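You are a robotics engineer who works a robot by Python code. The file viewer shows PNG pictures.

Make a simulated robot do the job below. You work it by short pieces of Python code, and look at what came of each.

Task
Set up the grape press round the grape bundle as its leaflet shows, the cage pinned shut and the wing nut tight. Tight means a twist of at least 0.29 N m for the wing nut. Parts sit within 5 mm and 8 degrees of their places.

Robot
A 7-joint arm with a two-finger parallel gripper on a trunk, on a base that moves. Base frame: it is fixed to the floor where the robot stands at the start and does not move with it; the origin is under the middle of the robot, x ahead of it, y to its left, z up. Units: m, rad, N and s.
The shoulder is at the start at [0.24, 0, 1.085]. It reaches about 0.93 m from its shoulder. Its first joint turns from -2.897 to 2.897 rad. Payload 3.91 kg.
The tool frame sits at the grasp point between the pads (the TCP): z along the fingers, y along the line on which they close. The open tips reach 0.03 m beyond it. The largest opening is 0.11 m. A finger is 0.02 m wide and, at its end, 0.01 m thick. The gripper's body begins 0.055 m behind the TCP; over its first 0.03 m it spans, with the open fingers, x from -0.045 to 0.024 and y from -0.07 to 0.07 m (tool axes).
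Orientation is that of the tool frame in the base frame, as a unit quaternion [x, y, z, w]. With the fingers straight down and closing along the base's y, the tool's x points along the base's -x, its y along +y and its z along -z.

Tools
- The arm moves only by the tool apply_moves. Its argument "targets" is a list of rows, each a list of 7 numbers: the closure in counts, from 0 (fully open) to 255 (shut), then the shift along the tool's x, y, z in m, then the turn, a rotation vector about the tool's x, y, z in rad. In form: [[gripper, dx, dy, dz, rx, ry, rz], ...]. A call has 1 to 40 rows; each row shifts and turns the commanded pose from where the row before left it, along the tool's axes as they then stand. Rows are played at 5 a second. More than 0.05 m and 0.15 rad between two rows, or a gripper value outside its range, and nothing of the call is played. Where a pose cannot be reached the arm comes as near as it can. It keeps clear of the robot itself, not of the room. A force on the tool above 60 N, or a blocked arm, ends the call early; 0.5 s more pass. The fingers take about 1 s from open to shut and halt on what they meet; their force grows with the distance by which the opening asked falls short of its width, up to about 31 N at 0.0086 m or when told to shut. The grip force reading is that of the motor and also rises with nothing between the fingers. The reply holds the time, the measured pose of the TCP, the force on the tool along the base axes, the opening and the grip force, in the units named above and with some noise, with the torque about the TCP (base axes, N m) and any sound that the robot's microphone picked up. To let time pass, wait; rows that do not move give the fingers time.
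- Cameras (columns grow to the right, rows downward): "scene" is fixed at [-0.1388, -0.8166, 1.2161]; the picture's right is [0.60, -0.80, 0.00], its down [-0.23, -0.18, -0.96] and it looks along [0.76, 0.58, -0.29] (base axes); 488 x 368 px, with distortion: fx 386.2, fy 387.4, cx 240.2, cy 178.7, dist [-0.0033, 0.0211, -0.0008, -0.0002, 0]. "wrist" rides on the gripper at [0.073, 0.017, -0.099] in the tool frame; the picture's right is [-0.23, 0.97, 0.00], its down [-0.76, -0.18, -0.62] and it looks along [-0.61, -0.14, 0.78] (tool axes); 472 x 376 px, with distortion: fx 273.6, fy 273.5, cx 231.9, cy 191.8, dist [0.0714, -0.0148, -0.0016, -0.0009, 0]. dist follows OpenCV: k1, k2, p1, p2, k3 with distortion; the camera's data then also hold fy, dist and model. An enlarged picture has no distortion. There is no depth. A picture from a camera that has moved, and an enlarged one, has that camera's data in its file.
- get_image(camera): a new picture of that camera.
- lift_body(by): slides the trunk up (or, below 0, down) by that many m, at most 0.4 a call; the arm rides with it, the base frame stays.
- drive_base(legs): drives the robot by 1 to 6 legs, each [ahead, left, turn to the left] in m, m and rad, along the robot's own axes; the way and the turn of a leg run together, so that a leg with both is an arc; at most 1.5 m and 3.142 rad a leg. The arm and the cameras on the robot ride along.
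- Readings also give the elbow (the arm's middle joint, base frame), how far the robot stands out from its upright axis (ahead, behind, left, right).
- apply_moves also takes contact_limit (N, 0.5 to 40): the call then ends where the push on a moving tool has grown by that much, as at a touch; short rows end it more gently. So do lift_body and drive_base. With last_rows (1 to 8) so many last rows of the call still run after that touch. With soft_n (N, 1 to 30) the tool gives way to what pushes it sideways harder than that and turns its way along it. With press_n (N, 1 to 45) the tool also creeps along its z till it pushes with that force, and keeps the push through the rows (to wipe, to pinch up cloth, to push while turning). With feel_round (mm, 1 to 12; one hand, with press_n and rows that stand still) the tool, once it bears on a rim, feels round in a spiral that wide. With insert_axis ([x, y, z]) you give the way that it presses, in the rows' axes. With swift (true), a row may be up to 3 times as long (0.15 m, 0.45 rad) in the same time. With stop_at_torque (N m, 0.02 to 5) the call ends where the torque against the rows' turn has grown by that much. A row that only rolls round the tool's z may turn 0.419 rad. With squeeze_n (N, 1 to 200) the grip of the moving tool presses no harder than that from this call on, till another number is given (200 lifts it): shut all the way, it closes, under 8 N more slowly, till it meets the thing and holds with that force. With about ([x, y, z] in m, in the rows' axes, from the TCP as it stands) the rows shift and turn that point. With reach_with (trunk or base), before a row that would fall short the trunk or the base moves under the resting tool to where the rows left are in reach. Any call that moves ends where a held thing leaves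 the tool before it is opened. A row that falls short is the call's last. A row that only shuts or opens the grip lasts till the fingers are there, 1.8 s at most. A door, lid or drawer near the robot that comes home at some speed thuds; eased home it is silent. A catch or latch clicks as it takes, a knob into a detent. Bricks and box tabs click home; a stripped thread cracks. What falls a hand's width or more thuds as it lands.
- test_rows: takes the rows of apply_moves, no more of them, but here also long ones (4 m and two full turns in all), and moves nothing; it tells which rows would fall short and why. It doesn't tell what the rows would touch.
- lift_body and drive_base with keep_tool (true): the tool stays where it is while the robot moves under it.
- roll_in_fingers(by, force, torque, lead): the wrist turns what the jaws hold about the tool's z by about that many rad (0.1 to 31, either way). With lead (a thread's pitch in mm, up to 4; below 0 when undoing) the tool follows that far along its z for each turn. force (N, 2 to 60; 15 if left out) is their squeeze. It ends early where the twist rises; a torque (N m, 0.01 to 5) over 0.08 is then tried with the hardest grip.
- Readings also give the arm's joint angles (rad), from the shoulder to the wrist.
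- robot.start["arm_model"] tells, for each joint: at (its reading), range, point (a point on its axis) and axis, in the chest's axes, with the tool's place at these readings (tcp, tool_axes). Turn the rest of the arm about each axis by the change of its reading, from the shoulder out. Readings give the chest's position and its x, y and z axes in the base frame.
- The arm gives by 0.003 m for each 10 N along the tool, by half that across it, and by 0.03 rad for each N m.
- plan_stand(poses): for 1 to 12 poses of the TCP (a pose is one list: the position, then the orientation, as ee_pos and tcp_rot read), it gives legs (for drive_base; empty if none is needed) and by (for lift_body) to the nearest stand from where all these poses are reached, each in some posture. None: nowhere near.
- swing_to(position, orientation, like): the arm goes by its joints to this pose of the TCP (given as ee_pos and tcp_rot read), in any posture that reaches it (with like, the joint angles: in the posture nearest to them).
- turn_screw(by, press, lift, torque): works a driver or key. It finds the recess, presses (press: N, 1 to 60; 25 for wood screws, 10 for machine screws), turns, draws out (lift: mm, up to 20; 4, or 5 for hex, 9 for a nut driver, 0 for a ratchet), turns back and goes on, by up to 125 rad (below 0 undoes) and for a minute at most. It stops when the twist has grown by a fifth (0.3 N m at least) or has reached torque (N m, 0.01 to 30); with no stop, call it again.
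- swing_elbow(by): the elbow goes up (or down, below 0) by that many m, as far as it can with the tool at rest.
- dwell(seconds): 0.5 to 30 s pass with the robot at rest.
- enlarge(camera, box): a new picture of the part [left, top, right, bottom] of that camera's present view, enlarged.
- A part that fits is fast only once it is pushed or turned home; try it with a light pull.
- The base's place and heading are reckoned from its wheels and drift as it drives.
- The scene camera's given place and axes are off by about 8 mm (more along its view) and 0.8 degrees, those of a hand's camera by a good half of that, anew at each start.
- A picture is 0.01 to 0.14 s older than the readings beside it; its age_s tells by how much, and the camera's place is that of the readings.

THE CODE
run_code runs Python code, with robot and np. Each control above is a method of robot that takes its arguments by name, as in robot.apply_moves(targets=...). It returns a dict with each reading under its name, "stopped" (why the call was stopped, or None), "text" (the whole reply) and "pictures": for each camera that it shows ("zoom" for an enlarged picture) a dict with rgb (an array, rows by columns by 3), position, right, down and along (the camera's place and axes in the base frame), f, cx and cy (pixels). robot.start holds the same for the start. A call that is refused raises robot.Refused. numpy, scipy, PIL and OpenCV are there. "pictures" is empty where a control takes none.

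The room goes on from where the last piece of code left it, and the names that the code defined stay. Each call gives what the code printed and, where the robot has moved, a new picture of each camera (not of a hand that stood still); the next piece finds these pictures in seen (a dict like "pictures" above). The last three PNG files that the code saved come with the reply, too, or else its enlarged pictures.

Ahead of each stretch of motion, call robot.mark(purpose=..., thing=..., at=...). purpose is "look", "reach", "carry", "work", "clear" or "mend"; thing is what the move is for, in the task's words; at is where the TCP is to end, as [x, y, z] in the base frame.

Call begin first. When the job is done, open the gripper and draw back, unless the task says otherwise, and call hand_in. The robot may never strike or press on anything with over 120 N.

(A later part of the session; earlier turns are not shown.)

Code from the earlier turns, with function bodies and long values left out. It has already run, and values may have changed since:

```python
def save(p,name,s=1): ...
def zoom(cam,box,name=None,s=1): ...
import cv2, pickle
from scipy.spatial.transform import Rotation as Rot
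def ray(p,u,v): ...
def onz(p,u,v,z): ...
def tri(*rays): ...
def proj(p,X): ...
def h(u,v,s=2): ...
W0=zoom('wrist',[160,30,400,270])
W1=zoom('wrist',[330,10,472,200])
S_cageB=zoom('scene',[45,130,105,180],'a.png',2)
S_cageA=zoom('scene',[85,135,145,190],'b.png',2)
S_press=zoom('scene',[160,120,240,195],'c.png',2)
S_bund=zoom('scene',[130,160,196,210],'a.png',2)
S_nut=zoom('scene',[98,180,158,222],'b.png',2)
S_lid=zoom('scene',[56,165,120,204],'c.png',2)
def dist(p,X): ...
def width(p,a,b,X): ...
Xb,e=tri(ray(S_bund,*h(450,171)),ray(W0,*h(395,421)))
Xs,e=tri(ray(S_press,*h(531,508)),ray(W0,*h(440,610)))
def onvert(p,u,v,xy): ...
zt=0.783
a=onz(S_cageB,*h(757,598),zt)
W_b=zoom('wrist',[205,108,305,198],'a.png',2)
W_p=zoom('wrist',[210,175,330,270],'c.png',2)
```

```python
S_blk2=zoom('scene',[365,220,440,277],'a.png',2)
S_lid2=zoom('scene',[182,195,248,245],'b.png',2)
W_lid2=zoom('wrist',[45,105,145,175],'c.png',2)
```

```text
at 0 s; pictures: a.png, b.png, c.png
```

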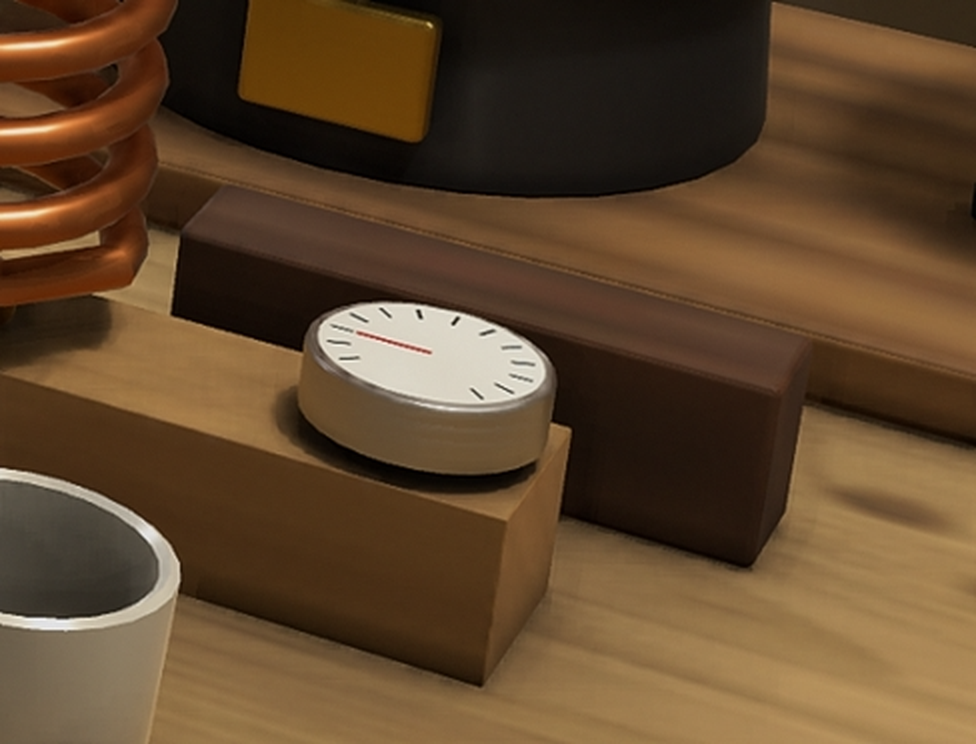

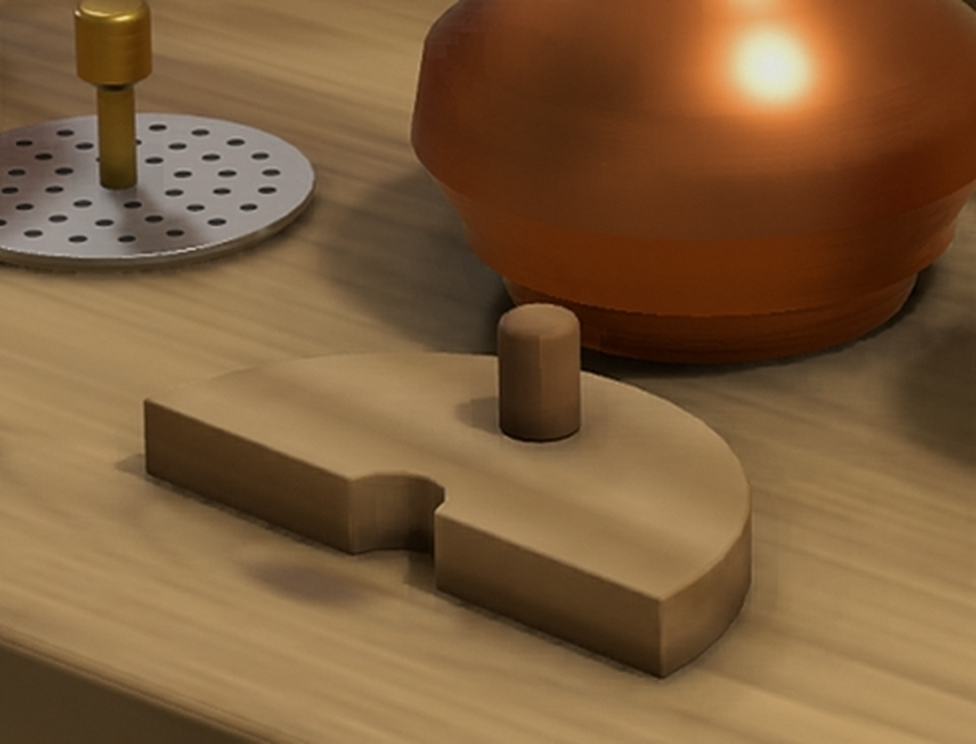

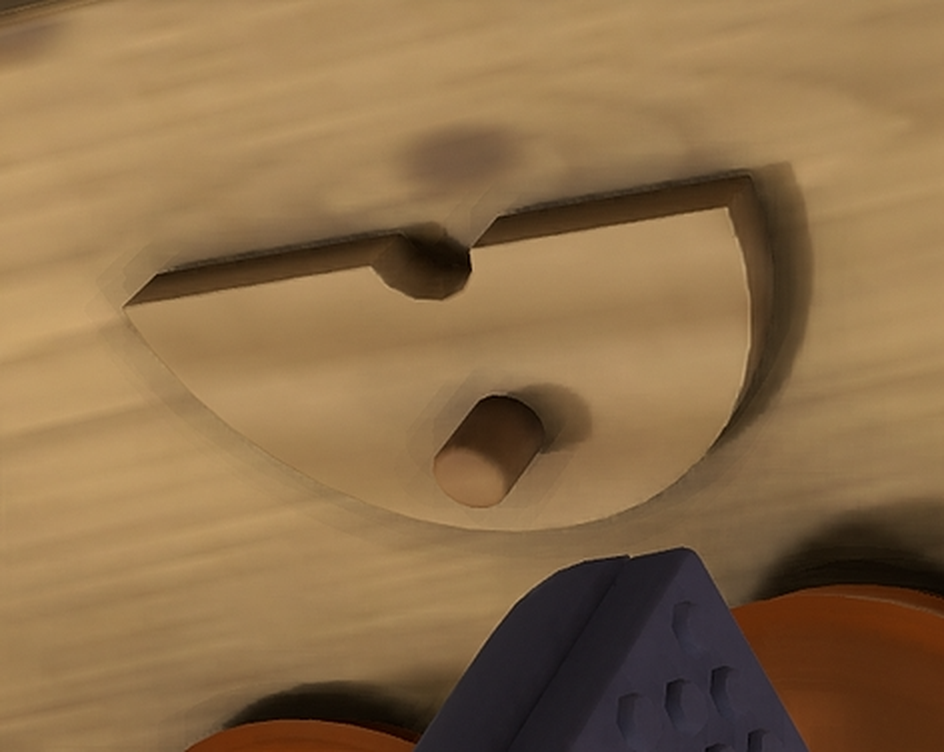

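```python
pairs=[((145,400),(728,208)),((352,481),(470,249)),((437,513),(373,265)),((662,599),(124,307)),((147,472),(750,175)),((353,552),(498,216)),((436,587),(400,233)),((663,677),(158,273))]
for a,b in pairs: print(tri(ray(S_lid2,*h(*a)),ray(W_lid2,*h(*b))))
zt=0.775
a=onz(S_blk2,*h(750,568),zt);print(a,onz(S_blk2,*h(785,512),zt),onvert(S_blk2,*h(778,395),a))
zz=onvert(S_blk2,*h(778,395),a)[2]
for q in [(181,232),(222,186),(812,340),(778,395)]: print(onz(S_blk2,*h(*q),zz))
print('rack',onz(S_blk2,*h(482,686),zt),onz(S_blk2,*h(548,592),zt),'board',onz(S_blk2,*h(805,402),zt),onz(S_blk2,*h(975,447),zt))
def Rdown(yaw):  # yaw 0: tool x -> base -x, y -> +y
    return Rot.from_euler('z',yaw)*Rot.from_quat([0,1,0,0])
def P(x,y,z,yaw): return [x,y,z]+list(Rdown(np.radians(yaw)).as_quat())
poses=[P(.70,.108,.86,0),P(.905,.107,1.09,0),P(.905,.107,.91,0),P(.73,.385,.91,90),P(.935,.107,1.05,90),P(.935,.107,.94,90),P(.645,.66,.91,0),P(.645,.66,1.0,0),P(.544,.05,.85,0)]
print(robot.plan_stand(poses=poses)['text'])
print(robot.plan_stand(poses=poses+[P(.71,-.51,.81,90)])['text'])
```

```text
(array([ 0.5648, -0.119 ,  0.792 ]), [0.0025, 0.0025])
(array([ 0.562 , -0.1727,  0.7911]), [0.0022, 0.0022])
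(array([ 0.5611, -0.1935,  0.7906]), [0.0019, 0.0019])
(array([ 0.5584, -0.247 ,  0.7901]), [0.0017, 0.0017])
(array([ 0.5645, -0.119 ,  0.7775]), [0.0025, 0.0025])
(array([ 0.5618, -0.1725,  0.7769]), [0.002, 0.002])
(array([ 0.5606, -0.1935,  0.7766]), [0.0022, 0.0022])
(array([ 0.5583, -0.2471,  0.7754]), [0.0016, 0.0016])
[ 0.7344 -0.6746  0.775 ] [ 0.7593 -0.6747  0.775 ] [ 0.7344 -0.6748  0.8085]
[ 0.7365 -0.5718  0.8085]
[ 0.761  -0.5714  0.8085]
[ 0.7601 -0.6746  0.8085]
[ 0.7344 -0.6748  0.8085]
rack [ 0.6656 -0.6485  0.775 ] [ 0.7045 -0.6488  0.775 ] board [ 0.8061 -0.6678  0.775 ] [ 0.8061 -0.6966  0.775 ]
legs: [[0.15, 0.225, 0.0], [0.0, 0.0, 0.262]]
by: 0.0
legs: None
by: None
at 0 s; pictures: scene, wrist
```

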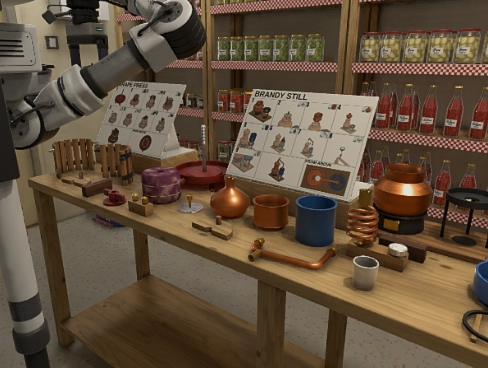

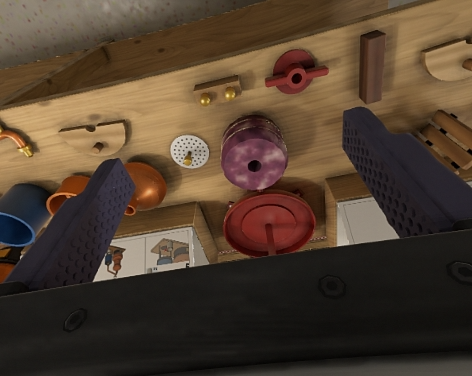

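```python
Wf=robot.start['pictures']['wrist']; Sf=robot.start['pictures']['scene']
print('edge',onz(W0,*h(0,158),.775),onz(W0,*h(640,0),.775))
print('legs',onz(Sf,66,350,0),onz(Sf,58,345,0))
print('leaflet box L',onz(W0,*h(620,462),.775),onz(W0,*h(716,445),.775),'R',onz(W0,*h(213,535),.775))
am=robot.start['arm_model']
AT=np.array(am['at']);RG=np.array(am['range']);PT=np.array(am['point']);AX=np.array(am['axis']);AX/=np.linalg.norm(AX,axis=1)[:,None]
T0=np.array(am['tcp']);R0=np.array(am['tool_axes']).T
def fk(q,full=False):
    R=np.eye(3);t=np.zeros(3);pts=[];axs=[]
    for i in range(7):
        pts.append(R@PT[i]+t);axs.append(R@AX[i])
        Ri=Rot.from_rotvec(AX[i]*(q[i]-AT[i])).as_matrix()
        t=R@(PT[i]-Ri@PT[i])+t;R=R@Ri
    if full: return R@T0+t,R@R0,np.array(pts),np.array(axs)
    return R@T0+t,R@R0
def ik(p,R,q0,it=100):
    q=np.array(q0,float)
    for _ in range(it):
        t,Rc,pts,axs=fk(q,True)
        e=np.r_[p-t,Rot.from_matrix(R@Rc.T).as_rotvec()]
        if np.linalg.norm(e)<1e-5:break
        J=np.r_[np.cross(axs,t-pts).T,axs.T]
        free=np.ones(7,bool)
        for k in range(3):
            Jf=J*free
            dq=Jf.T@np.linalg.solve(Jf@Jf.T+1e-4*np.eye(6),e)
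            bad=((q>=RG[:,1]-1e-6)&(dq>0))|((q<=RG[:,0]+1e-6)&(dq<0))
            if not bad.any():break
            free&=~bad
        dq*=min(1,0.2/np.abs(dq).max())
        q=np.clip(q+dq,RG[:,0],RG[:,1])
    return q,np.linalg.norm(e)
q0=np.array(robot.start['joint angles'])
seq=[(.70,.108,.95,0),(.70,.108,.86,0),(.70,.108,1.09,0),(.905,.107,1.09,0),(.905,.107,.91,0),(.905,.107,1.05,0),(.73,.385,1.0,90),(.73,.385,.91,90),(.73,.385,1.1,90),(.935,.107,1.1,90),(.935,.107,.94,90),(.935,.107,1.05,90),(.645,.66,1.0,0),(.645,.66,.91,0),(.645,.66,1.1,0),(.79,.107,1.1,90),(.79,.107,.94,90),(.544,.05,.95,0),(.544,.05,.84,0),(.864,.02,1.0,0),(.6,.47,.82,0),(.6,-.18,.82,0)]
for sgn in (1,-1):
  for base in [(0.1,0.17)]:
    ch=np.array([0.14+base[0],base[1],1.085]);q=q0.copy();last=np.array([.57,.28,1.18,0])
    for s in seq:
        s=np.array(s,float); s[3]*=sgn
        for a in np.linspace(0,1,8)[1:]:
            m=last+(s-last)*a
            q,e=ik(m[:3]-ch,Rdown(np.radians(m[3])).as_matrix(),q)
        last=s
        print(s,np.round(q,2),round(e,4),np.round(fk(q,True)[2][3]+ch,2))
```

```text
edge [ 0.5045 -0.0829  0.775 ] [0.5062 0.2673 0.775 ]
legs [0.5181 0.6404 0.    ] [0.5133 0.6984 0.    ]
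leaflet box L [0.7978 0.2514 0.775 ] [0.7981 0.3171 0.775 ] R [ 0.7975 -0.0511  0.775 ]
[0.7   0.108 0.95  0.   ] [ 1.26  1.44 -1.3   2.26 -1.5   1.87 -2.15] 0.0 [ 0.48 -0.16  1.05]
[0.7   0.108 0.86  0.   ] [ 1.31  1.33 -1.52  2.28 -1.72  1.77 -2.2 ] 0.0 [ 0.46 -0.16  1.  ]
[0.7   0.108 1.09  0.   ] [ 1.18  1.65 -1.01  2.09 -1.2   2.01 -2.12] 0.0 [ 0.5  -0.15  1.13]
[0.905 0.107 1.09  0.   ] [ 0.78  1.73 -1.21  1.35 -1.48  1.96 -2.53] 0.0 [ 0.61 -0.06  1.16]
[0.905 0.107 0.91  0.   ] [ 0.86  1.48 -1.4   1.53 -1.67  1.74 -2.49] 0.0 [ 0.6  -0.08  1.06]
[0.905 0.107 1.05  0.   ] [ 0.81  1.67 -1.24  1.41 -1.52  1.91 -2.51] 0.0 [ 0.61 -0.06  1.13]
[ 0.73   0.385  1.    90.   ] [ 0.36  1.45 -1.14  2.07 -1.48  2.01 -3.  ] 0.0528 [0.69 0.07 1.05]
[ 0.73   0.385  0.91  90.   ] [ 0.57  1.41 -1.42  2.06 -1.61  1.8  -3.  ] 0.2318 [0.66 0.01 1.03]
[ 0.73   0.385  1.1   90.   ] [ 0.35  1.66 -1.05  1.96 -1.27  2.01 -3.  ] 0.0555 [0.69 0.08 1.14]
[ 0.935  0.107  1.1   90.   ] [ 0.67  1.6  -1.    2.2  -1.2   2.01 -3.  ] 0.3468 [ 0.64 -0.03  1.11]
[ 0.935  0.107  0.94  90.   ] [ 0.68  1.41 -1.16  2.3  -1.43  2.01 -3.  ] 0.3505 [ 0.64 -0.03  1.04]
[ 0.935  0.107  1.05  90.   ] [ 0.68  1.54 -1.04  2.24 -1.27  2.01 -3.  ] 0.3445 [ 0.64 -0.03  1.09]
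[0.645 0.66  1.    0.   ] [-0.31  1.63 -1.32  1.43 -1.55  1.82 -1.39] 0.0 [0.67 0.31 1.11]
[0.645 0.66  0.91  0.   ] [-0.28  1.51 -1.42  1.49 -1.65  1.71 -1.39] 0.0 [0.68 0.3  1.07]
[0.645 0.66  1.1   0.   ] [-0.36  1.77 -1.23  1.29 -1.46  1.95 -1.43] 0.0 [0.66 0.33 1.17]
[ 0.79   0.107  1.1   90.   ] [ 0.79  1.6  -0.92  2.32 -1.08  2.01 -3.  ] 0.2353 [ 0.61 -0.07  1.12]
[ 0.79   0.107  0.94  90.   ] [ 0.81  1.37 -1.15  2.46 -1.37  2.01 -3.  ] 0.2406 [ 0.61 -0.07  1.03]
[0.544 0.05  0.95  0.   ] [ 1.71  1.31 -1.18  2.57 -1.38  2.01 -2.29] 0.0249 [ 0.33 -0.18  1.  ]
[0.544 0.05  0.84  0.   ] [ 1.87  1.03 -1.59  2.57 -1.9   2.01 -2.51] 0.0315 [ 0.28 -0.14  0.9 ]
[0.864 0.02  1.    0.   ] [ 1.    1.47 -1.15  1.57 -1.68  1.99 -2.61] 0.0 [ 0.56 -0.12  1.06]
[0.6  0.47 0.82 0.  ] [ 0.24  1.15 -1.52  2.16 -1.9   1.84 -1.28] 0.0 [0.67 0.13 0.94]
[ 0.6  -0.18  0.82  0.  ] [ 1.96  1.59 -1.73  2.04 -1.65  1.42 -3.  ] 0.0546 [ 0.24 -0.18  1.08]
[ 0.7    0.108  0.95  -0.   ] [ 1.26  1.44 -1.3   2.26 -1.5   1.87 -2.15] 0.0 [ 0.48 -0.16  1.05]
[ 0.7    0.108  0.86  -0.   ] [ 1.31  1.33 -1.52  2.28 -1.72  1.77 -2.2 ] 0.0 [ 0.46 -0.16  1.  ]
[ 0.7    0.108  1.09  -0.   ] [ 1.18  1.65 -1.01  2.09 -1.2   2.01 -2.12] 0.0 [ 0.5  -0.15  1.13]
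[ 0.905  0.107  1.09  -0.   ] [ 0.78  1.73 -1.21  1.35 -1.48  1.96 -2.53] 0.0 [ 0.61 -0.06  1.16]
[ 0.905  0.107  0.91  -0.   ] [ 0.86  1.48 -1.4   1.53 -1.67  1.74 -2.49] 0.0 [ 0.6  -0.08  1.06]
[ 0.905  0.107  1.05  -0.   ] [ 0.81  1.67 -1.24  1.41 -1.52  1.91 -2.51] 0.0 [ 0.61 -0.06  1.13]
[  0.73    0.385   1.    -90.   ] [ 0.49  1.71 -1.35  1.95 -1.36  1.72 -0.07] 0.0 [0.67 0.03 1.14]
[  0.73    0.385   0.91  -90.   ] [ 0.5   1.6  -1.51  2.01 -1.52  1.61 -0.06] 0.0 [0.67 0.03 1.1 ]
[  0.73    0.385   1.1   -90.   ] [ 0.46  1.84 -1.19  1.82 -1.2   1.85 -0.1 ] 0.0 [0.66 0.05 1.19]
[  0.935   0.107   1.1   -90.   ] [ 0.7   1.78 -1.25  1.18 -1.49  1.95 -1.04] 0.0 [ 0.63 -0.03  1.17]
[  0.935   0.107   0.94  -90.   ] [ 0.78  1.55 -1.39  1.37 -1.63  1.75 -0.99] 0.0 [ 0.62 -0.06  1.08]
[  0.935   0.107   1.05  -90.   ] [ 0.74  1.7  -1.28  1.27 -1.53  1.88 -1.01] 0.0 [ 0.63 -0.04  1.14]
[ 0.645  0.66   1.    -0.   ] [-0.29  1.68 -1.38  1.43 -1.49  1.77 -1.4 ] 0.0 [0.67 0.31 1.13]
[ 0.645  0.66   0.91  -0.   ] [-0.27  1.56 -1.48  1.49 -1.59  1.66 -1.38] 0.0 [0.68 0.3  1.09]
[ 0.645  0.66   1.1   -0.   ] [-0.35  1.82 -1.29  1.29 -1.4   1.9  -1.44] 0.0 [0.65 0.32 1.18]
[  0.79    0.107   1.1   -90.   ] [ 1.02  1.69 -1.09  1.79 -1.33  2.01 -0.71] 0.0 [ 0.55 -0.12  1.15]
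[  0.79    0.107   0.94  -90.   ] [ 1.09  1.46 -1.34  1.96 -1.58  1.83 -0.71] 0.0 [ 0.54 -0.13  1.05]
[ 0.544  0.05   0.95  -0.   ] [ 1.71  1.31 -1.18  2.57 -1.38  2.01 -2.29] 0.0249 [ 0.33 -0.18  1.  ]
[ 0.544  0.05   0.84  -0.   ] [ 1.87  1.03 -1.59  2.57 -1.9   2.01 -2.51] 0.0315 [ 0.28 -0.14  0.9 ]
[ 0.864  0.02   1.    -0.   ] [ 1.    1.47 -1.15  1.57 -1.68  1.99 -2.61] 0.0 [ 0.56 -0.12  1.06]
[ 0.6   0.47  0.82 -0.  ] [ 0.24  1.15 -1.52  2.16 -1.9   1.84 -1.28] 0.0 [0.67 0.13 0.94]
[ 0.6  -0.18  0.82 -0.  ] [ 1.96  1.59 -1.73  2.04 -1.65  1.42 -3.  ] 0.0546 [ 0.24 -0.18  1.08]
at 0 s; pictures: none, as the robot has not moved
```

```python
from scipy.optimize import minimize
def ikm(p,R,q0):
    q,e=ik(p,R,q0)
    best=(q,e)
    for _ in range(25):
        t,Rc,pts,axs=fk(q,True)
        J=np.r_[np.cross(axs,t-pts).T,axs.T]
        g=-(1/(RG[:,1]-q+.05)**2-1/(q-RG[:,0]+.05)**2)
        n=np.linalg.svd(J)[2][-1]
        q,e=ik(p,R,q+n*np.clip(0.02*(g@n),-.05,.05))
    return q,e
key=[(.70,.108,.86,0),(.905,.107,1.09,0),(.73,.385,.91,-90),(.935,.107,1.06,-90),(.935,.107,.94,-90),(.645,.66,.91,-180),(.645,.66,1.0,-180),(.79,.107,1.06,-90),(.544,.05,.95,0),(.544,.05,.84,0),(.864,.02,1.0,0),(.6,.47,.82,0),(.6,-.18,.82,-90)]
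for base in [(0.03,0.1,0),(0.03,0.1,.07),(0.06,0.1,.07),(0.06,0.15,.07)]:
    ch=np.array([0.14+base[0],base[1],1.085+base[2]]);print(base)
    for s in key:
        s=np.array(s,float)
        qi=np.array([0.8,1.6,-1.3,1.8,-1.5,1.7,-2.0-np.radians(s[3])])
        q,e=ikm(s[:3]-ch,Rdown(np.radians(s[3])).as_matrix(),qi)
        print('  ',s,np.round(q,2),round(e,4),'margin',round(np.minimum(q-RG[:,0],RG[:,1]-q).min(),2),np.round(fk(q,True)[2][3]+ch,2))
```

```text
(0.03, 0.1, 0)
   [0.7   0.108 0.86  0.   ] [ 1.01  1.61 -1.65  2.06 -1.57  1.48 -2.09] 0.0 margin 0.5 [ 0.49 -0.19  1.1 ]
   [0.905 0.107 1.09  0.   ] [ 0.51  1.91 -1.53  0.98 -1.3   1.79 -2.63] 0.0 margin 0.22 [ 0.58 -0.03  1.21]
   [  0.73    0.385   0.91  -90.   ] [ 0.27  1.67 -1.59  1.64 -1.47  1.55 -0.2 ] 0.0 margin 0.46 [0.62 0.04 1.12]
   [  0.935   0.107   1.06  -90.   ] [ 0.41  1.88 -1.61  0.82 -1.32  1.75 -1.15] 0.0 margin 0.26 [ 0.6  -0.01  1.19]
   [  0.935   0.107   0.94  -90.   ] [ 0.48  1.69 -1.61  0.99 -1.45  1.61 -1.07] 0.0 margin 0.4 [ 0.6  -0.04  1.13]
   [   0.645    0.66     0.91  -180.   ] [-0.51  1.65 -1.62  0.94 -1.48  1.58  1.45] 0.0 margin 0.43 [0.57 0.31 1.11]
   [   0.645    0.66     1.    -180.   ] [-0.55  1.79 -1.62  0.86 -1.38  1.68  1.41] 0.0 margin 0.33 [0.55 0.31 1.16]
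   [  0.79    0.107   1.06  -90.   ] [ 0.84  1.87 -1.39  1.61 -1.26  1.73 -0.75] 0.0 margin 0.28 [ 0.53 -0.13  1.2 ]
   [0.544 0.05  0.95  0.   ] [ 1.46  1.71 -1.36  2.52 -1.31  1.58 -2.07] 0.0 margin 0.04 [ 0.34 -0.25  1.14]
   [0.544 0.05  0.84  0.   ] [ 1.44  1.61 -1.73  2.54 -1.68  1.45 -2.04] 0.0 margin 0.03 [ 0.35 -0.25  1.09]
   [0.864 0.02  1.    0.   ] [ 0.81  1.78 -1.51  1.32 -1.38  1.67 -2.61] 0.0 margin 0.33 [ 0.54 -0.13  1.16]
   [0.6  0.47 0.82 0.  ] [ 0.06  1.54 -1.7   1.81 -1.63  1.45 -1.39] 0.0 margin 0.56 [0.63 0.11 1.07]
   [  0.6   -0.18   0.82 -90.  ] [ 1.72  1.56 -1.72  2.04 -1.65  1.44 -1.24] 0.0 margin 0.53 [ 0.25 -0.26  1.07]
(0.03, 0.1, 0.07)
   [0.7   0.108 0.86  0.   ] [ 1.    1.52 -1.78  2.03 -1.71  1.41 -2.09] 0.0 margin 0.53 [ 0.49 -0.18  1.13]
   [0.905 0.107 1.09  0.   ] [ 0.55  1.81 -1.54  1.1  -1.37  1.7  -2.58] 0.0 margin 0.31 [ 0.59 -0.05  1.24]
   [  0.73    0.385   0.91  -90.   ] [ 0.26  1.57 -1.67  1.64 -1.58  1.47 -0.19] 0.0 margin 0.53 [0.63 0.04 1.15]
   [  0.935   0.107   1.06  -90.   ] [ 0.47  1.77 -1.6   0.94 -1.39  1.66 -1.09] 0.0 margin 0.34 [ 0.6  -0.03  1.23]
   [  0.935   0.107   0.94  -90.   ] [ 0.49  1.58 -1.62  1.   -1.54  1.53 -1.06] 0.0 margin 0.47 [ 0.6  -0.04  1.16]
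   [   0.645    0.66     0.91  -180.   ] [-0.52  1.53 -1.63  0.93 -1.57  1.5   1.45] 0.0 margin 0.5 [0.57 0.31 1.14]
   [   0.645    0.66     1.    -180.   ] [-0.52  1.68 -1.62  0.93 -1.46  1.6   1.44] 0.0 margin 0.41 [0.56 0.31 1.19]
   [  0.79    0.107   1.06  -90.   ] [ 0.85  1.78 -1.48  1.69 -1.35  1.64 -0.72] 0.0 margin 0.37 [ 0.53 -0.14  1.23]
   [0.544 0.05  0.95  0.   ] [ 1.45  1.64 -1.59  2.55 -1.55  1.5  -2.05] 0.0 margin 0.02 [ 0.35 -0.25  1.18]
   [0.544 0.05  0.84  0.   ] [ 1.41  1.53 -1.95  2.48 -1.91  1.38 -2.03] 0.0 margin 0.08 [ 0.36 -0.25  1.13]
   [0.864 0.02  1.    0.   ] [ 0.82  1.68 -1.57  1.37 -1.46  1.59 -2.59] 0.0 margin 0.41 [ 0.54 -0.14  1.19]
   [0.6  0.47 0.82 0.  ] [ 0.05  1.43 -1.79  1.76 -1.75  1.39 -1.4 ] 0.0 margin 0.62 [0.63 0.12 1.1 ]
   [  0.6   -0.18   0.82 -90.  ] [ 1.71  1.45 -1.84  1.99 -1.79  1.37 -1.25] 0.0 margin 0.58 [ 0.26 -0.26  1.1 ]
(0.06, 0.1, 0.07)
   [0.7   0.108 0.86  0.   ] [ 1.04  1.52 -1.8   2.13 -1.73  1.41 -2.03] 0.0 margin 0.43 [ 0.51 -0.19  1.13]
   [0.905 0.107 1.09  0.   ] [ 0.64  1.81 -1.51  1.27 -1.35  1.69 -2.49] 0.0 margin 0.31 [ 0.6  -0.08  1.24]
   [  0.73    0.385   0.91  -90.   ] [ 0.28  1.57 -1.67  1.74 -1.59  1.47 -0.11] 0.0 margin 0.54 [0.66 0.03 1.15]
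   [  0.935   0.107   1.06  -90.   ] [ 0.57  1.78 -1.57  1.14 -1.38  1.65 -0.99] 0.0 margin 0.35 [ 0.62 -0.06  1.23]
   [  0.935   0.107   0.94  -90.   ] [ 0.59  1.59 -1.63  1.19 -1.53  1.52 -0.96] 0.0 margin 0.48 [ 0.62 -0.07  1.16]
   [   0.645    0.66     0.91  -180.   ] [-0.5   1.54 -1.64  1.05 -1.57  1.5   1.54] 0.0 margin 0.51 [0.6  0.3  1.14]
   [   0.645    0.66     1.    -180.   ] [-0.5   1.68 -1.62  1.04 -1.45  1.59  1.54] 0.0 margin 0.42 [0.6  0.3  1.19]
   [  0.79    0.107   1.06  -90.   ] [ 0.91  1.78 -1.45  1.8  -1.34  1.64 -0.66] 0.0 margin 0.37 [ 0.54 -0.16  1.23]
   [0.544 0.05  0.95  0.   ] [ 1.45  1.14 -1.43  2.57 -1.7   2.01 -2.09] 0.0226 margin 0.0 [ 0.37 -0.22  1.01]
   [0.544 0.05  0.84  0.   ] [ 1.47  1.53 -1.99  2.57 -1.95  1.38 -2.01] 0.0 margin 0.0 [ 0.37 -0.25  1.13]
   [0.864 0.02  1.    0.   ] [ 0.9   1.69 -1.56  1.51 -1.46  1.58 -2.53] 0.0 margin 0.42 [ 0.55 -0.16  1.2 ]
   [0.6  0.47 0.82 0.  ] [ 0.04  1.43 -1.8   1.83 -1.77  1.39 -1.31] 0.0 margin 0.62 [0.66 0.12 1.1 ]
   [  0.6   -0.18   0.82 -90.  ] [ 1.79  1.46 -1.86  2.06 -1.81  1.37 -1.26] 0.0 margin 0.5 [ 0.26 -0.26  1.11]
(0.06, 0.15, 0.07)
   [0.7   0.108 0.86  0.   ] [ 1.16  1.53 -1.8   2.12 -1.73  1.4  -2.16] 0.0 margin 0.44 [ 0.47 -0.17  1.13]
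   [0.905 0.107 1.09  0.   ] [ 0.72  1.81 -1.51  1.27 -1.36  1.7  -2.58] 0.0 margin 0.31 [ 0.59 -0.05  1.24]
   [  0.73    0.385   0.91  -90.   ] [ 0.42  1.58 -1.68  1.84 -1.6   1.47 -0.15] 0.0 margin 0.54 [0.64 0.04 1.15]
   [  0.935   0.107   1.06  -90.   ] [ 0.64  1.78 -1.58  1.13 -1.38  1.65 -1.08] 0.0 margin 0.35 [ 0.6  -0.03  1.23]
   [  0.935   0.107   0.94  -90.   ] [ 0.66  1.59 -1.63  1.19 -1.53  1.52 -1.05] 0.0 margin 0.48 [ 0.61 -0.04  1.16]
   [   0.645    0.66     0.91  -180.   ] [-0.33  1.55 -1.65  1.29 -1.57  1.49  1.63] 0.0 margin 0.52 [0.63 0.3  1.15]
   [   0.645    0.66     1.    -180.   ] [-0.33  1.69 -1.6   1.29 -1.45  1.58  1.62] 0.0 margin 0.43 [0.63 0.3  1.2 ]
   [  0.79    0.107   1.06  -90.   ] [ 1.01  1.78 -1.45  1.8  -1.34  1.64 -0.76] 0.0 margin 0.37 [ 0.52 -0.13  1.23]
   [0.544 0.05  0.95  0.   ] [ 1.64  1.13 -1.43  2.57 -1.71  2.01 -2.28] 0.0083 margin 0.0 [ 0.31 -0.18  1.01]
   [0.544 0.05  0.84  0.   ] [ 1.64  1.55 -1.98  2.53 -1.92  1.36 -2.21] 0.0 margin 0.04 [ 0.31 -0.21  1.13]
   [0.864 0.02  1.    0.   ] [ 0.97  1.68 -1.56  1.47 -1.46  1.59 -2.63] 0.0 margin 0.37 [ 0.53 -0.12  1.19]
   [0.6  0.47 0.82 0.  ] [ 0.18  1.44 -1.83  1.97 -1.79  1.38 -1.31] 0.0 margin 0.6 [0.66 0.12 1.1 ]
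   [  0.6   -0.18   0.82 -90.  ] [ 1.81  1.45 -1.83  1.94 -1.78  1.37 -1.4 ] 0.0 margin 0.62 [ 0.25 -0.2   1.1 ]
at 0 s; pictures: none, as the robot has not moved
```

```python
# corners of leaflet grid in z1 (approx): rectify through several sharp zooms
Z={}
Z['fa']=zoom('scene',[126,125,170,158])
Z['tl']=zoom('scene',[108,84,152,117])
Z['tr']=zoom('scene',[144,86,188,119])
Z['ml']=zoom('scene',[102,105,146,138])
Z['mr']=zoom('scene',[136,106,180,139])
Z['bl']=zoom('scene',[98,122,142,155])
def nd(p,u,v): return np.array([(u-p['cx'])/p['f'],(v-p['cy'])/p['f']])
# grid points (col 0..4, row 0..3)
obs=[('tl',(205,73),(0,0)),('tr',(836,139),(4,0)),('fa',(737,701),(4,3)),('fa',(906,222),(4,2)),('tr',(673,603),(4,1)),('tl',(57,475),(0,1)),('ml',(35,420),(0,2)),('fa',(154,94),(2,2))]
# plane from rectangle geometry
from scipy.optimize import least_squares
def res(x):
    R=Rot.from_rotvec(x[:3]).as_matrix();o=x[3:6];out=[]
    for k,uv,(c,r) in obs:
        X=o+R[:,0]*c*x[6]+R[:,1]*[0,x[7],2*x[7],x[8]][r]
        out+=list(proj(Z[k],X)[0]-h(*uv))
    out.append(1000*(o[0]+R[0,1]*x[8]-0.812))
    return out
Rg=np.array([[0,-1,0],[-.45,0,-.89],[.89,0,-.45]]).T
s=least_squares(res,np.r_[Rot.from_matrix(Rg).as_rotvec(),.92,.62,1.08,.09,.08,.26]);x=s.x;print(x,np.round(s.fun,1))
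R=Rot.from_rotvec(x[:3]).as_matrix();o=x[3:6];print(R.T,o,o+R[:,0]*4*x[6],o+R[:,0]*4*x[6]+R[:,1]*x[8])
def rect(k,a0,a1,b0,b1,n=900):
    m=int(n*(b1-b0)/(a1-a0));A,B=np.meshgrid(np.linspace(a0,a1,n),np.linspace(b0,b1,m))
    X=o+A.reshape(-1,1)*R[:,0]+B.reshape(-1,1)*R[:,1]
    uv=proj(Z[k],X).reshape(m,n,2).astype(np.float32)
    im=cv2.remap(Z[k]['rgb'],uv[...,0],uv[...,1],cv2.INTER_CUBIC)
    return np.clip(im*1.7,0,255).astype(np.uint8)
w=x[6]
save(rect('fa',2.35*w,3.65*w,2*x[7],x[8]),'a.png')
save(rect('tr',2*w,4*w,0,x[7],1200),'b.png')
save(rect('bl',0.4*w,1.6*w,2*x[7],x[8]),'c.png')
```

```text
[-1.5756  1.5813 -0.9114  0.9435  0.6944  1.0997  0.1017  0.0886  0.2654] [ 0.5 -0.5  0.3 -0.6  0.2  0.1 -0.1 -0.6 -0.3  1.6 -0.8  0.6  0.4  0.5 -0.1 -1.1 -0. ]
[[ 0.0002 -1.     -0.0065]
 [-0.4956  0.0056 -0.8685]
 [ 0.8686  0.0034 -0.4956]] [0.9435 0.6944 1.0997] [0.9436 0.2876 1.0971] [0.8121 0.2891 0.8666]
at 0 s; pictures: a.png, b.png, c.png
```

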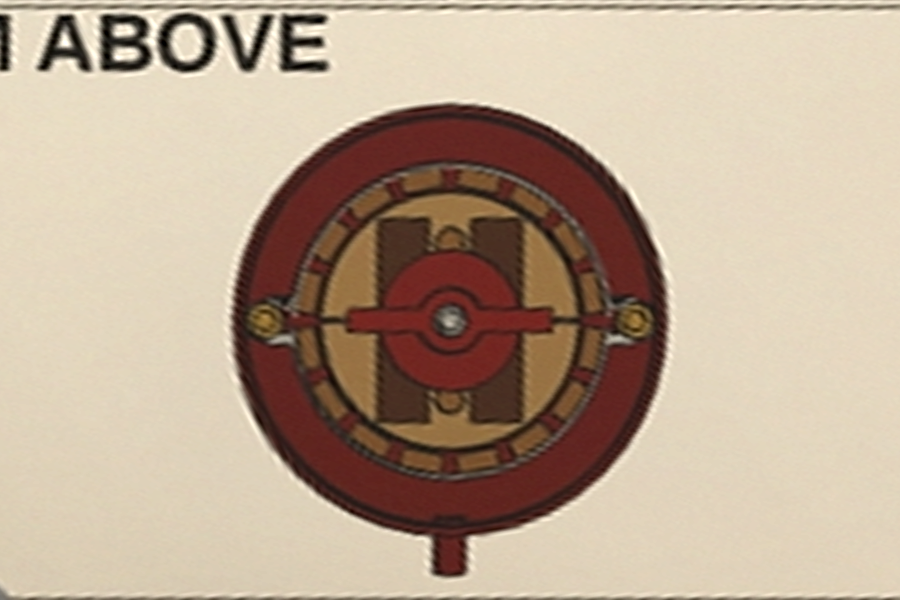

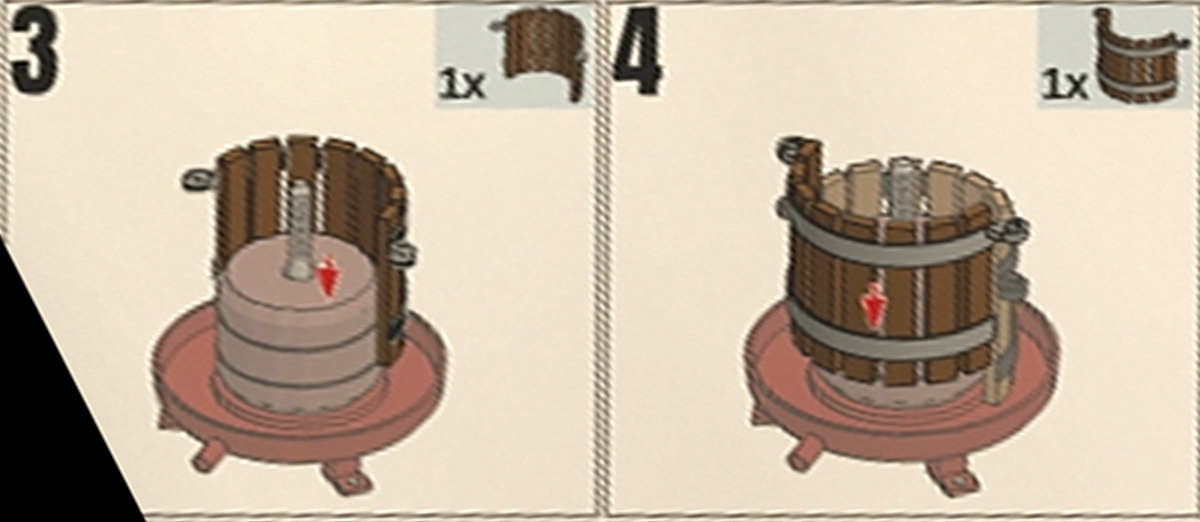

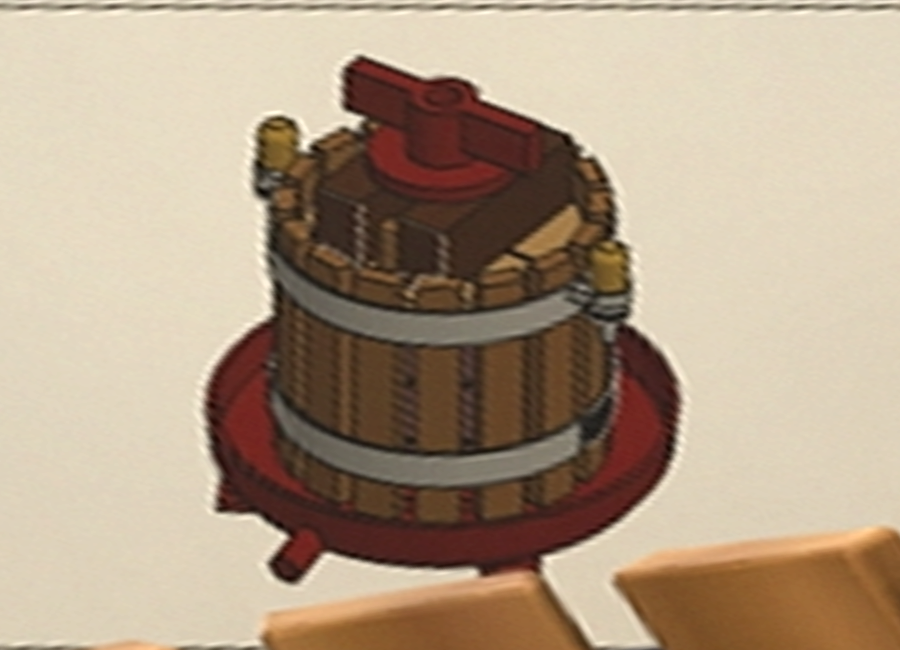

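```python
LOG=[]
def st(r,show=True):
    global cur
    cur=r
    LOG.append({k:v for k,v in r.items() if k!='pictures'})
    if show:
        R=Rot.from_quat(r['tcp_rot']); d=(R*Rot.from_quat([0,1,0,0]).inv()).as_euler('ZYX',degrees=True)
        print('t',r['time_s'],'p',r['ee_pos'],'ypr',np.round(d,2),'F',r['wrist_force'],'T',r['wrist_torque'],'w',r['gripper_width'],'g',r['grasp_force'],'stop',r['stopped'])
    return r
robot.mark(purpose='reach',thing='grape bundle',at=[0.70,0.108,0.86])
r=st(robot.lift_body(by=0.06))
r=st(robot.drive_base(legs=[[0.02,0.13,0]]))
print(r['text'])
```

```text
t 1.3 p [0.4697, 0.1117, 1.2413] ypr [ 0.   -0.11  0.  ] F [0.3, -0.6, 1.0] T [-0.01, 0.03, -0.04] w 0.11 g 0.0 stop None
t 3.3 p [0.4888, 0.2427, 1.2417] ypr [-0.11 -0.11  0.  ] F [0.7, 0.3, -0.6] T [-0.01, 0.0, 0.0] w 0.11 g 0.1 stop None
time_s: 3.3
ee_pos: [0.4888, 0.2427, 1.2417]
tcp_rot: [0.001, 1.0, 0.0, 0.001]
wrist_force: [0.7, 0.3, -0.6]
wrist_torque: [-0.01, 0.0, 0.0]
gripper_width: 0.11
grasp_force: 0.1
joint angles: [0.88, 2.009, -0.785, 2.185, -0.731, 1.854, -1.525]
elbow: [0.4813, -0.0976, 1.3234]
trunk travel left (down, up): [-0.661, 0.021]
robot x, y, heading: [0.0228, 0.1319, -0.001]
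stands out: [0.54, 0.34, 0.34, 0.34]
chest position: [0.1594, 0.1308, 1.1463]
chest axes: [[1.0, -0.0014, -0.0001], [0.0014, 1.0, -0.0003], [0.0001, 0.0003, 1.0]]
at 3 s; pictures: scene, wrist
```

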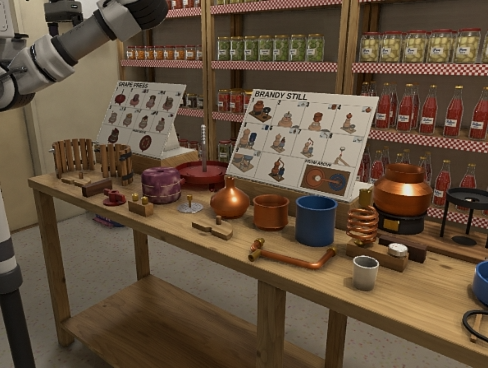

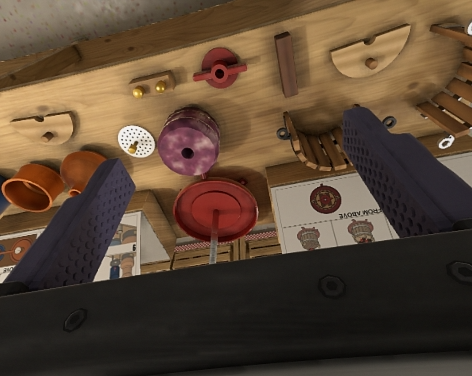

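```python
V={}
def Zm(name,cam,box,fn=None,s=2):
    z=zoom(cam,box,fn,s); z=dict(z); z['cam']=cam; z['tcp']=np.array(cur['ee_pos']); z['rot']=np.array(cur['tcp_rot']); V[name]=z; return z
for n,p in dict(W0=W0,W1=W1,W_b=W_b,W_p=W_p,W_lid2=W_lid2).items():
    p=dict(p);p['cam']='wrist';p['st']=0;V[n]=p
for n,p in dict(S_cageA=S_cageA,S_cageB=S_cageB,S_press=S_press,S_bund=S_bund,S_nut=S_nut,S_lid=S_lid,S_blk2=S_blk2,S_lid2=S_lid2).items():
    p=dict(p);p['cam']='scene';V[n]=p
Zm('w1a','wrist',[105,40,255,160],'a.png');Zm('w1b','wrist',[260,15,420,145],'b.png');Zm('w1c','wrist',[140,165,280,275],'c.png')
Zm('w1d','wrist',[380,10,472,160]);Zm('w1e','wrist',[0,95,95,165]);Zm('w1f','wrist',[265,100,360,185])
for k in ['w1a','w1b','w1c']: print(V[k]['position'],V[k]['right'],V[k]['along'])
print(seen['wrist']['position'])
```

```text
[0.4163 0.2595 1.3404] [0.2279 0.9737 0.0002] [ 0.6069 -0.142  -0.782 ]
[0.4163 0.2595 1.3404] [0.2279 0.9737 0.0002] [ 0.6069 -0.142  -0.782 ]
[0.4163 0.2595 1.3404] [0.2279 0.9737 0.0002] [ 0.6069 -0.142  -0.782 ]
[0.4163 0.2595 1.3404]
at 3 s; pictures: a.png, b.png, c.png
```

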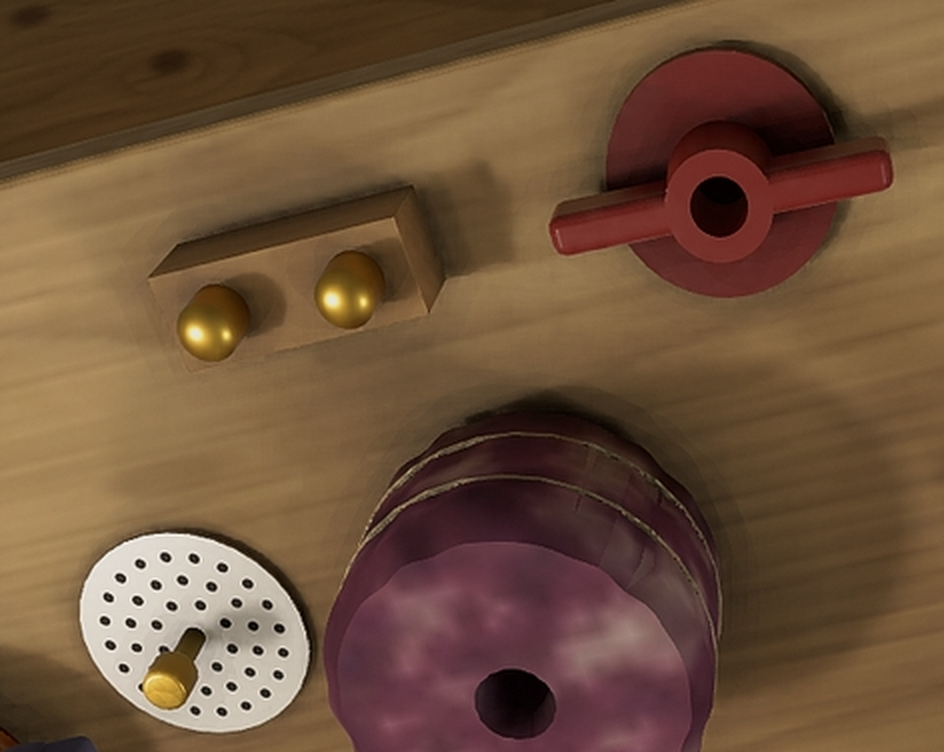

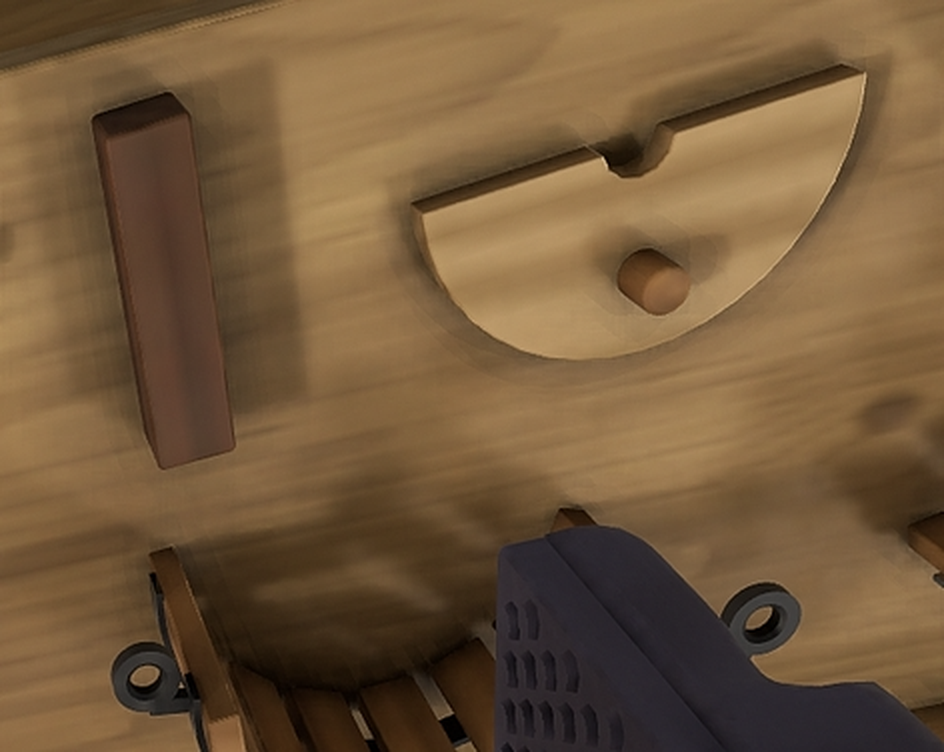

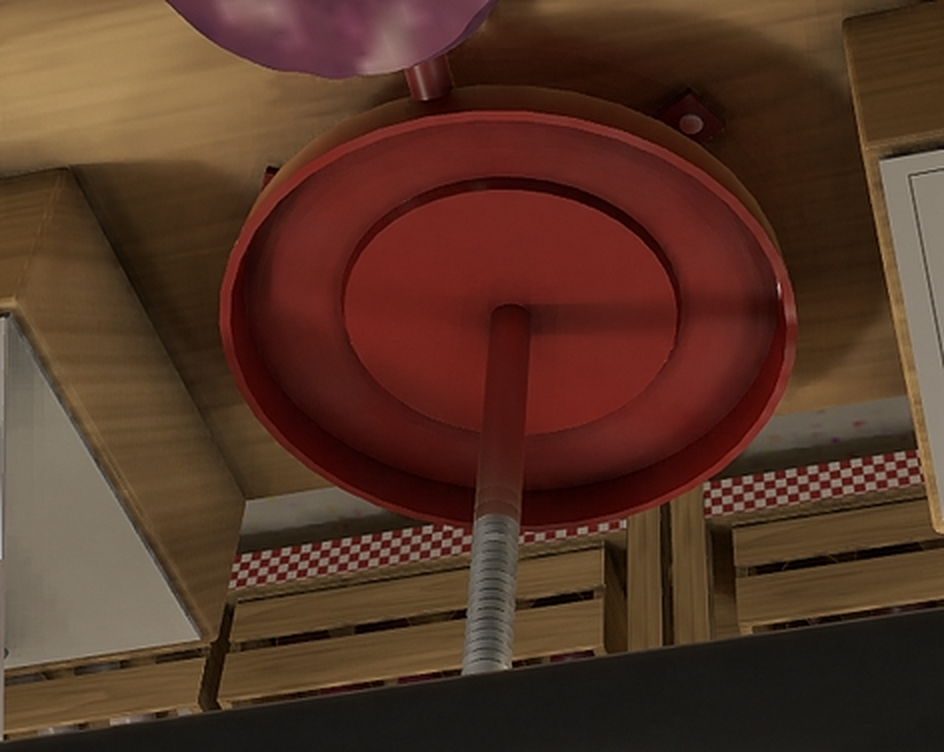

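```python
save(V['w1d'],'a.png',2);save(V['w1e'],'b.png',2);save(V['w1f'],'c.png',2)
```

```text
at 3 s; pictures: a.png, b.png, c.png
```

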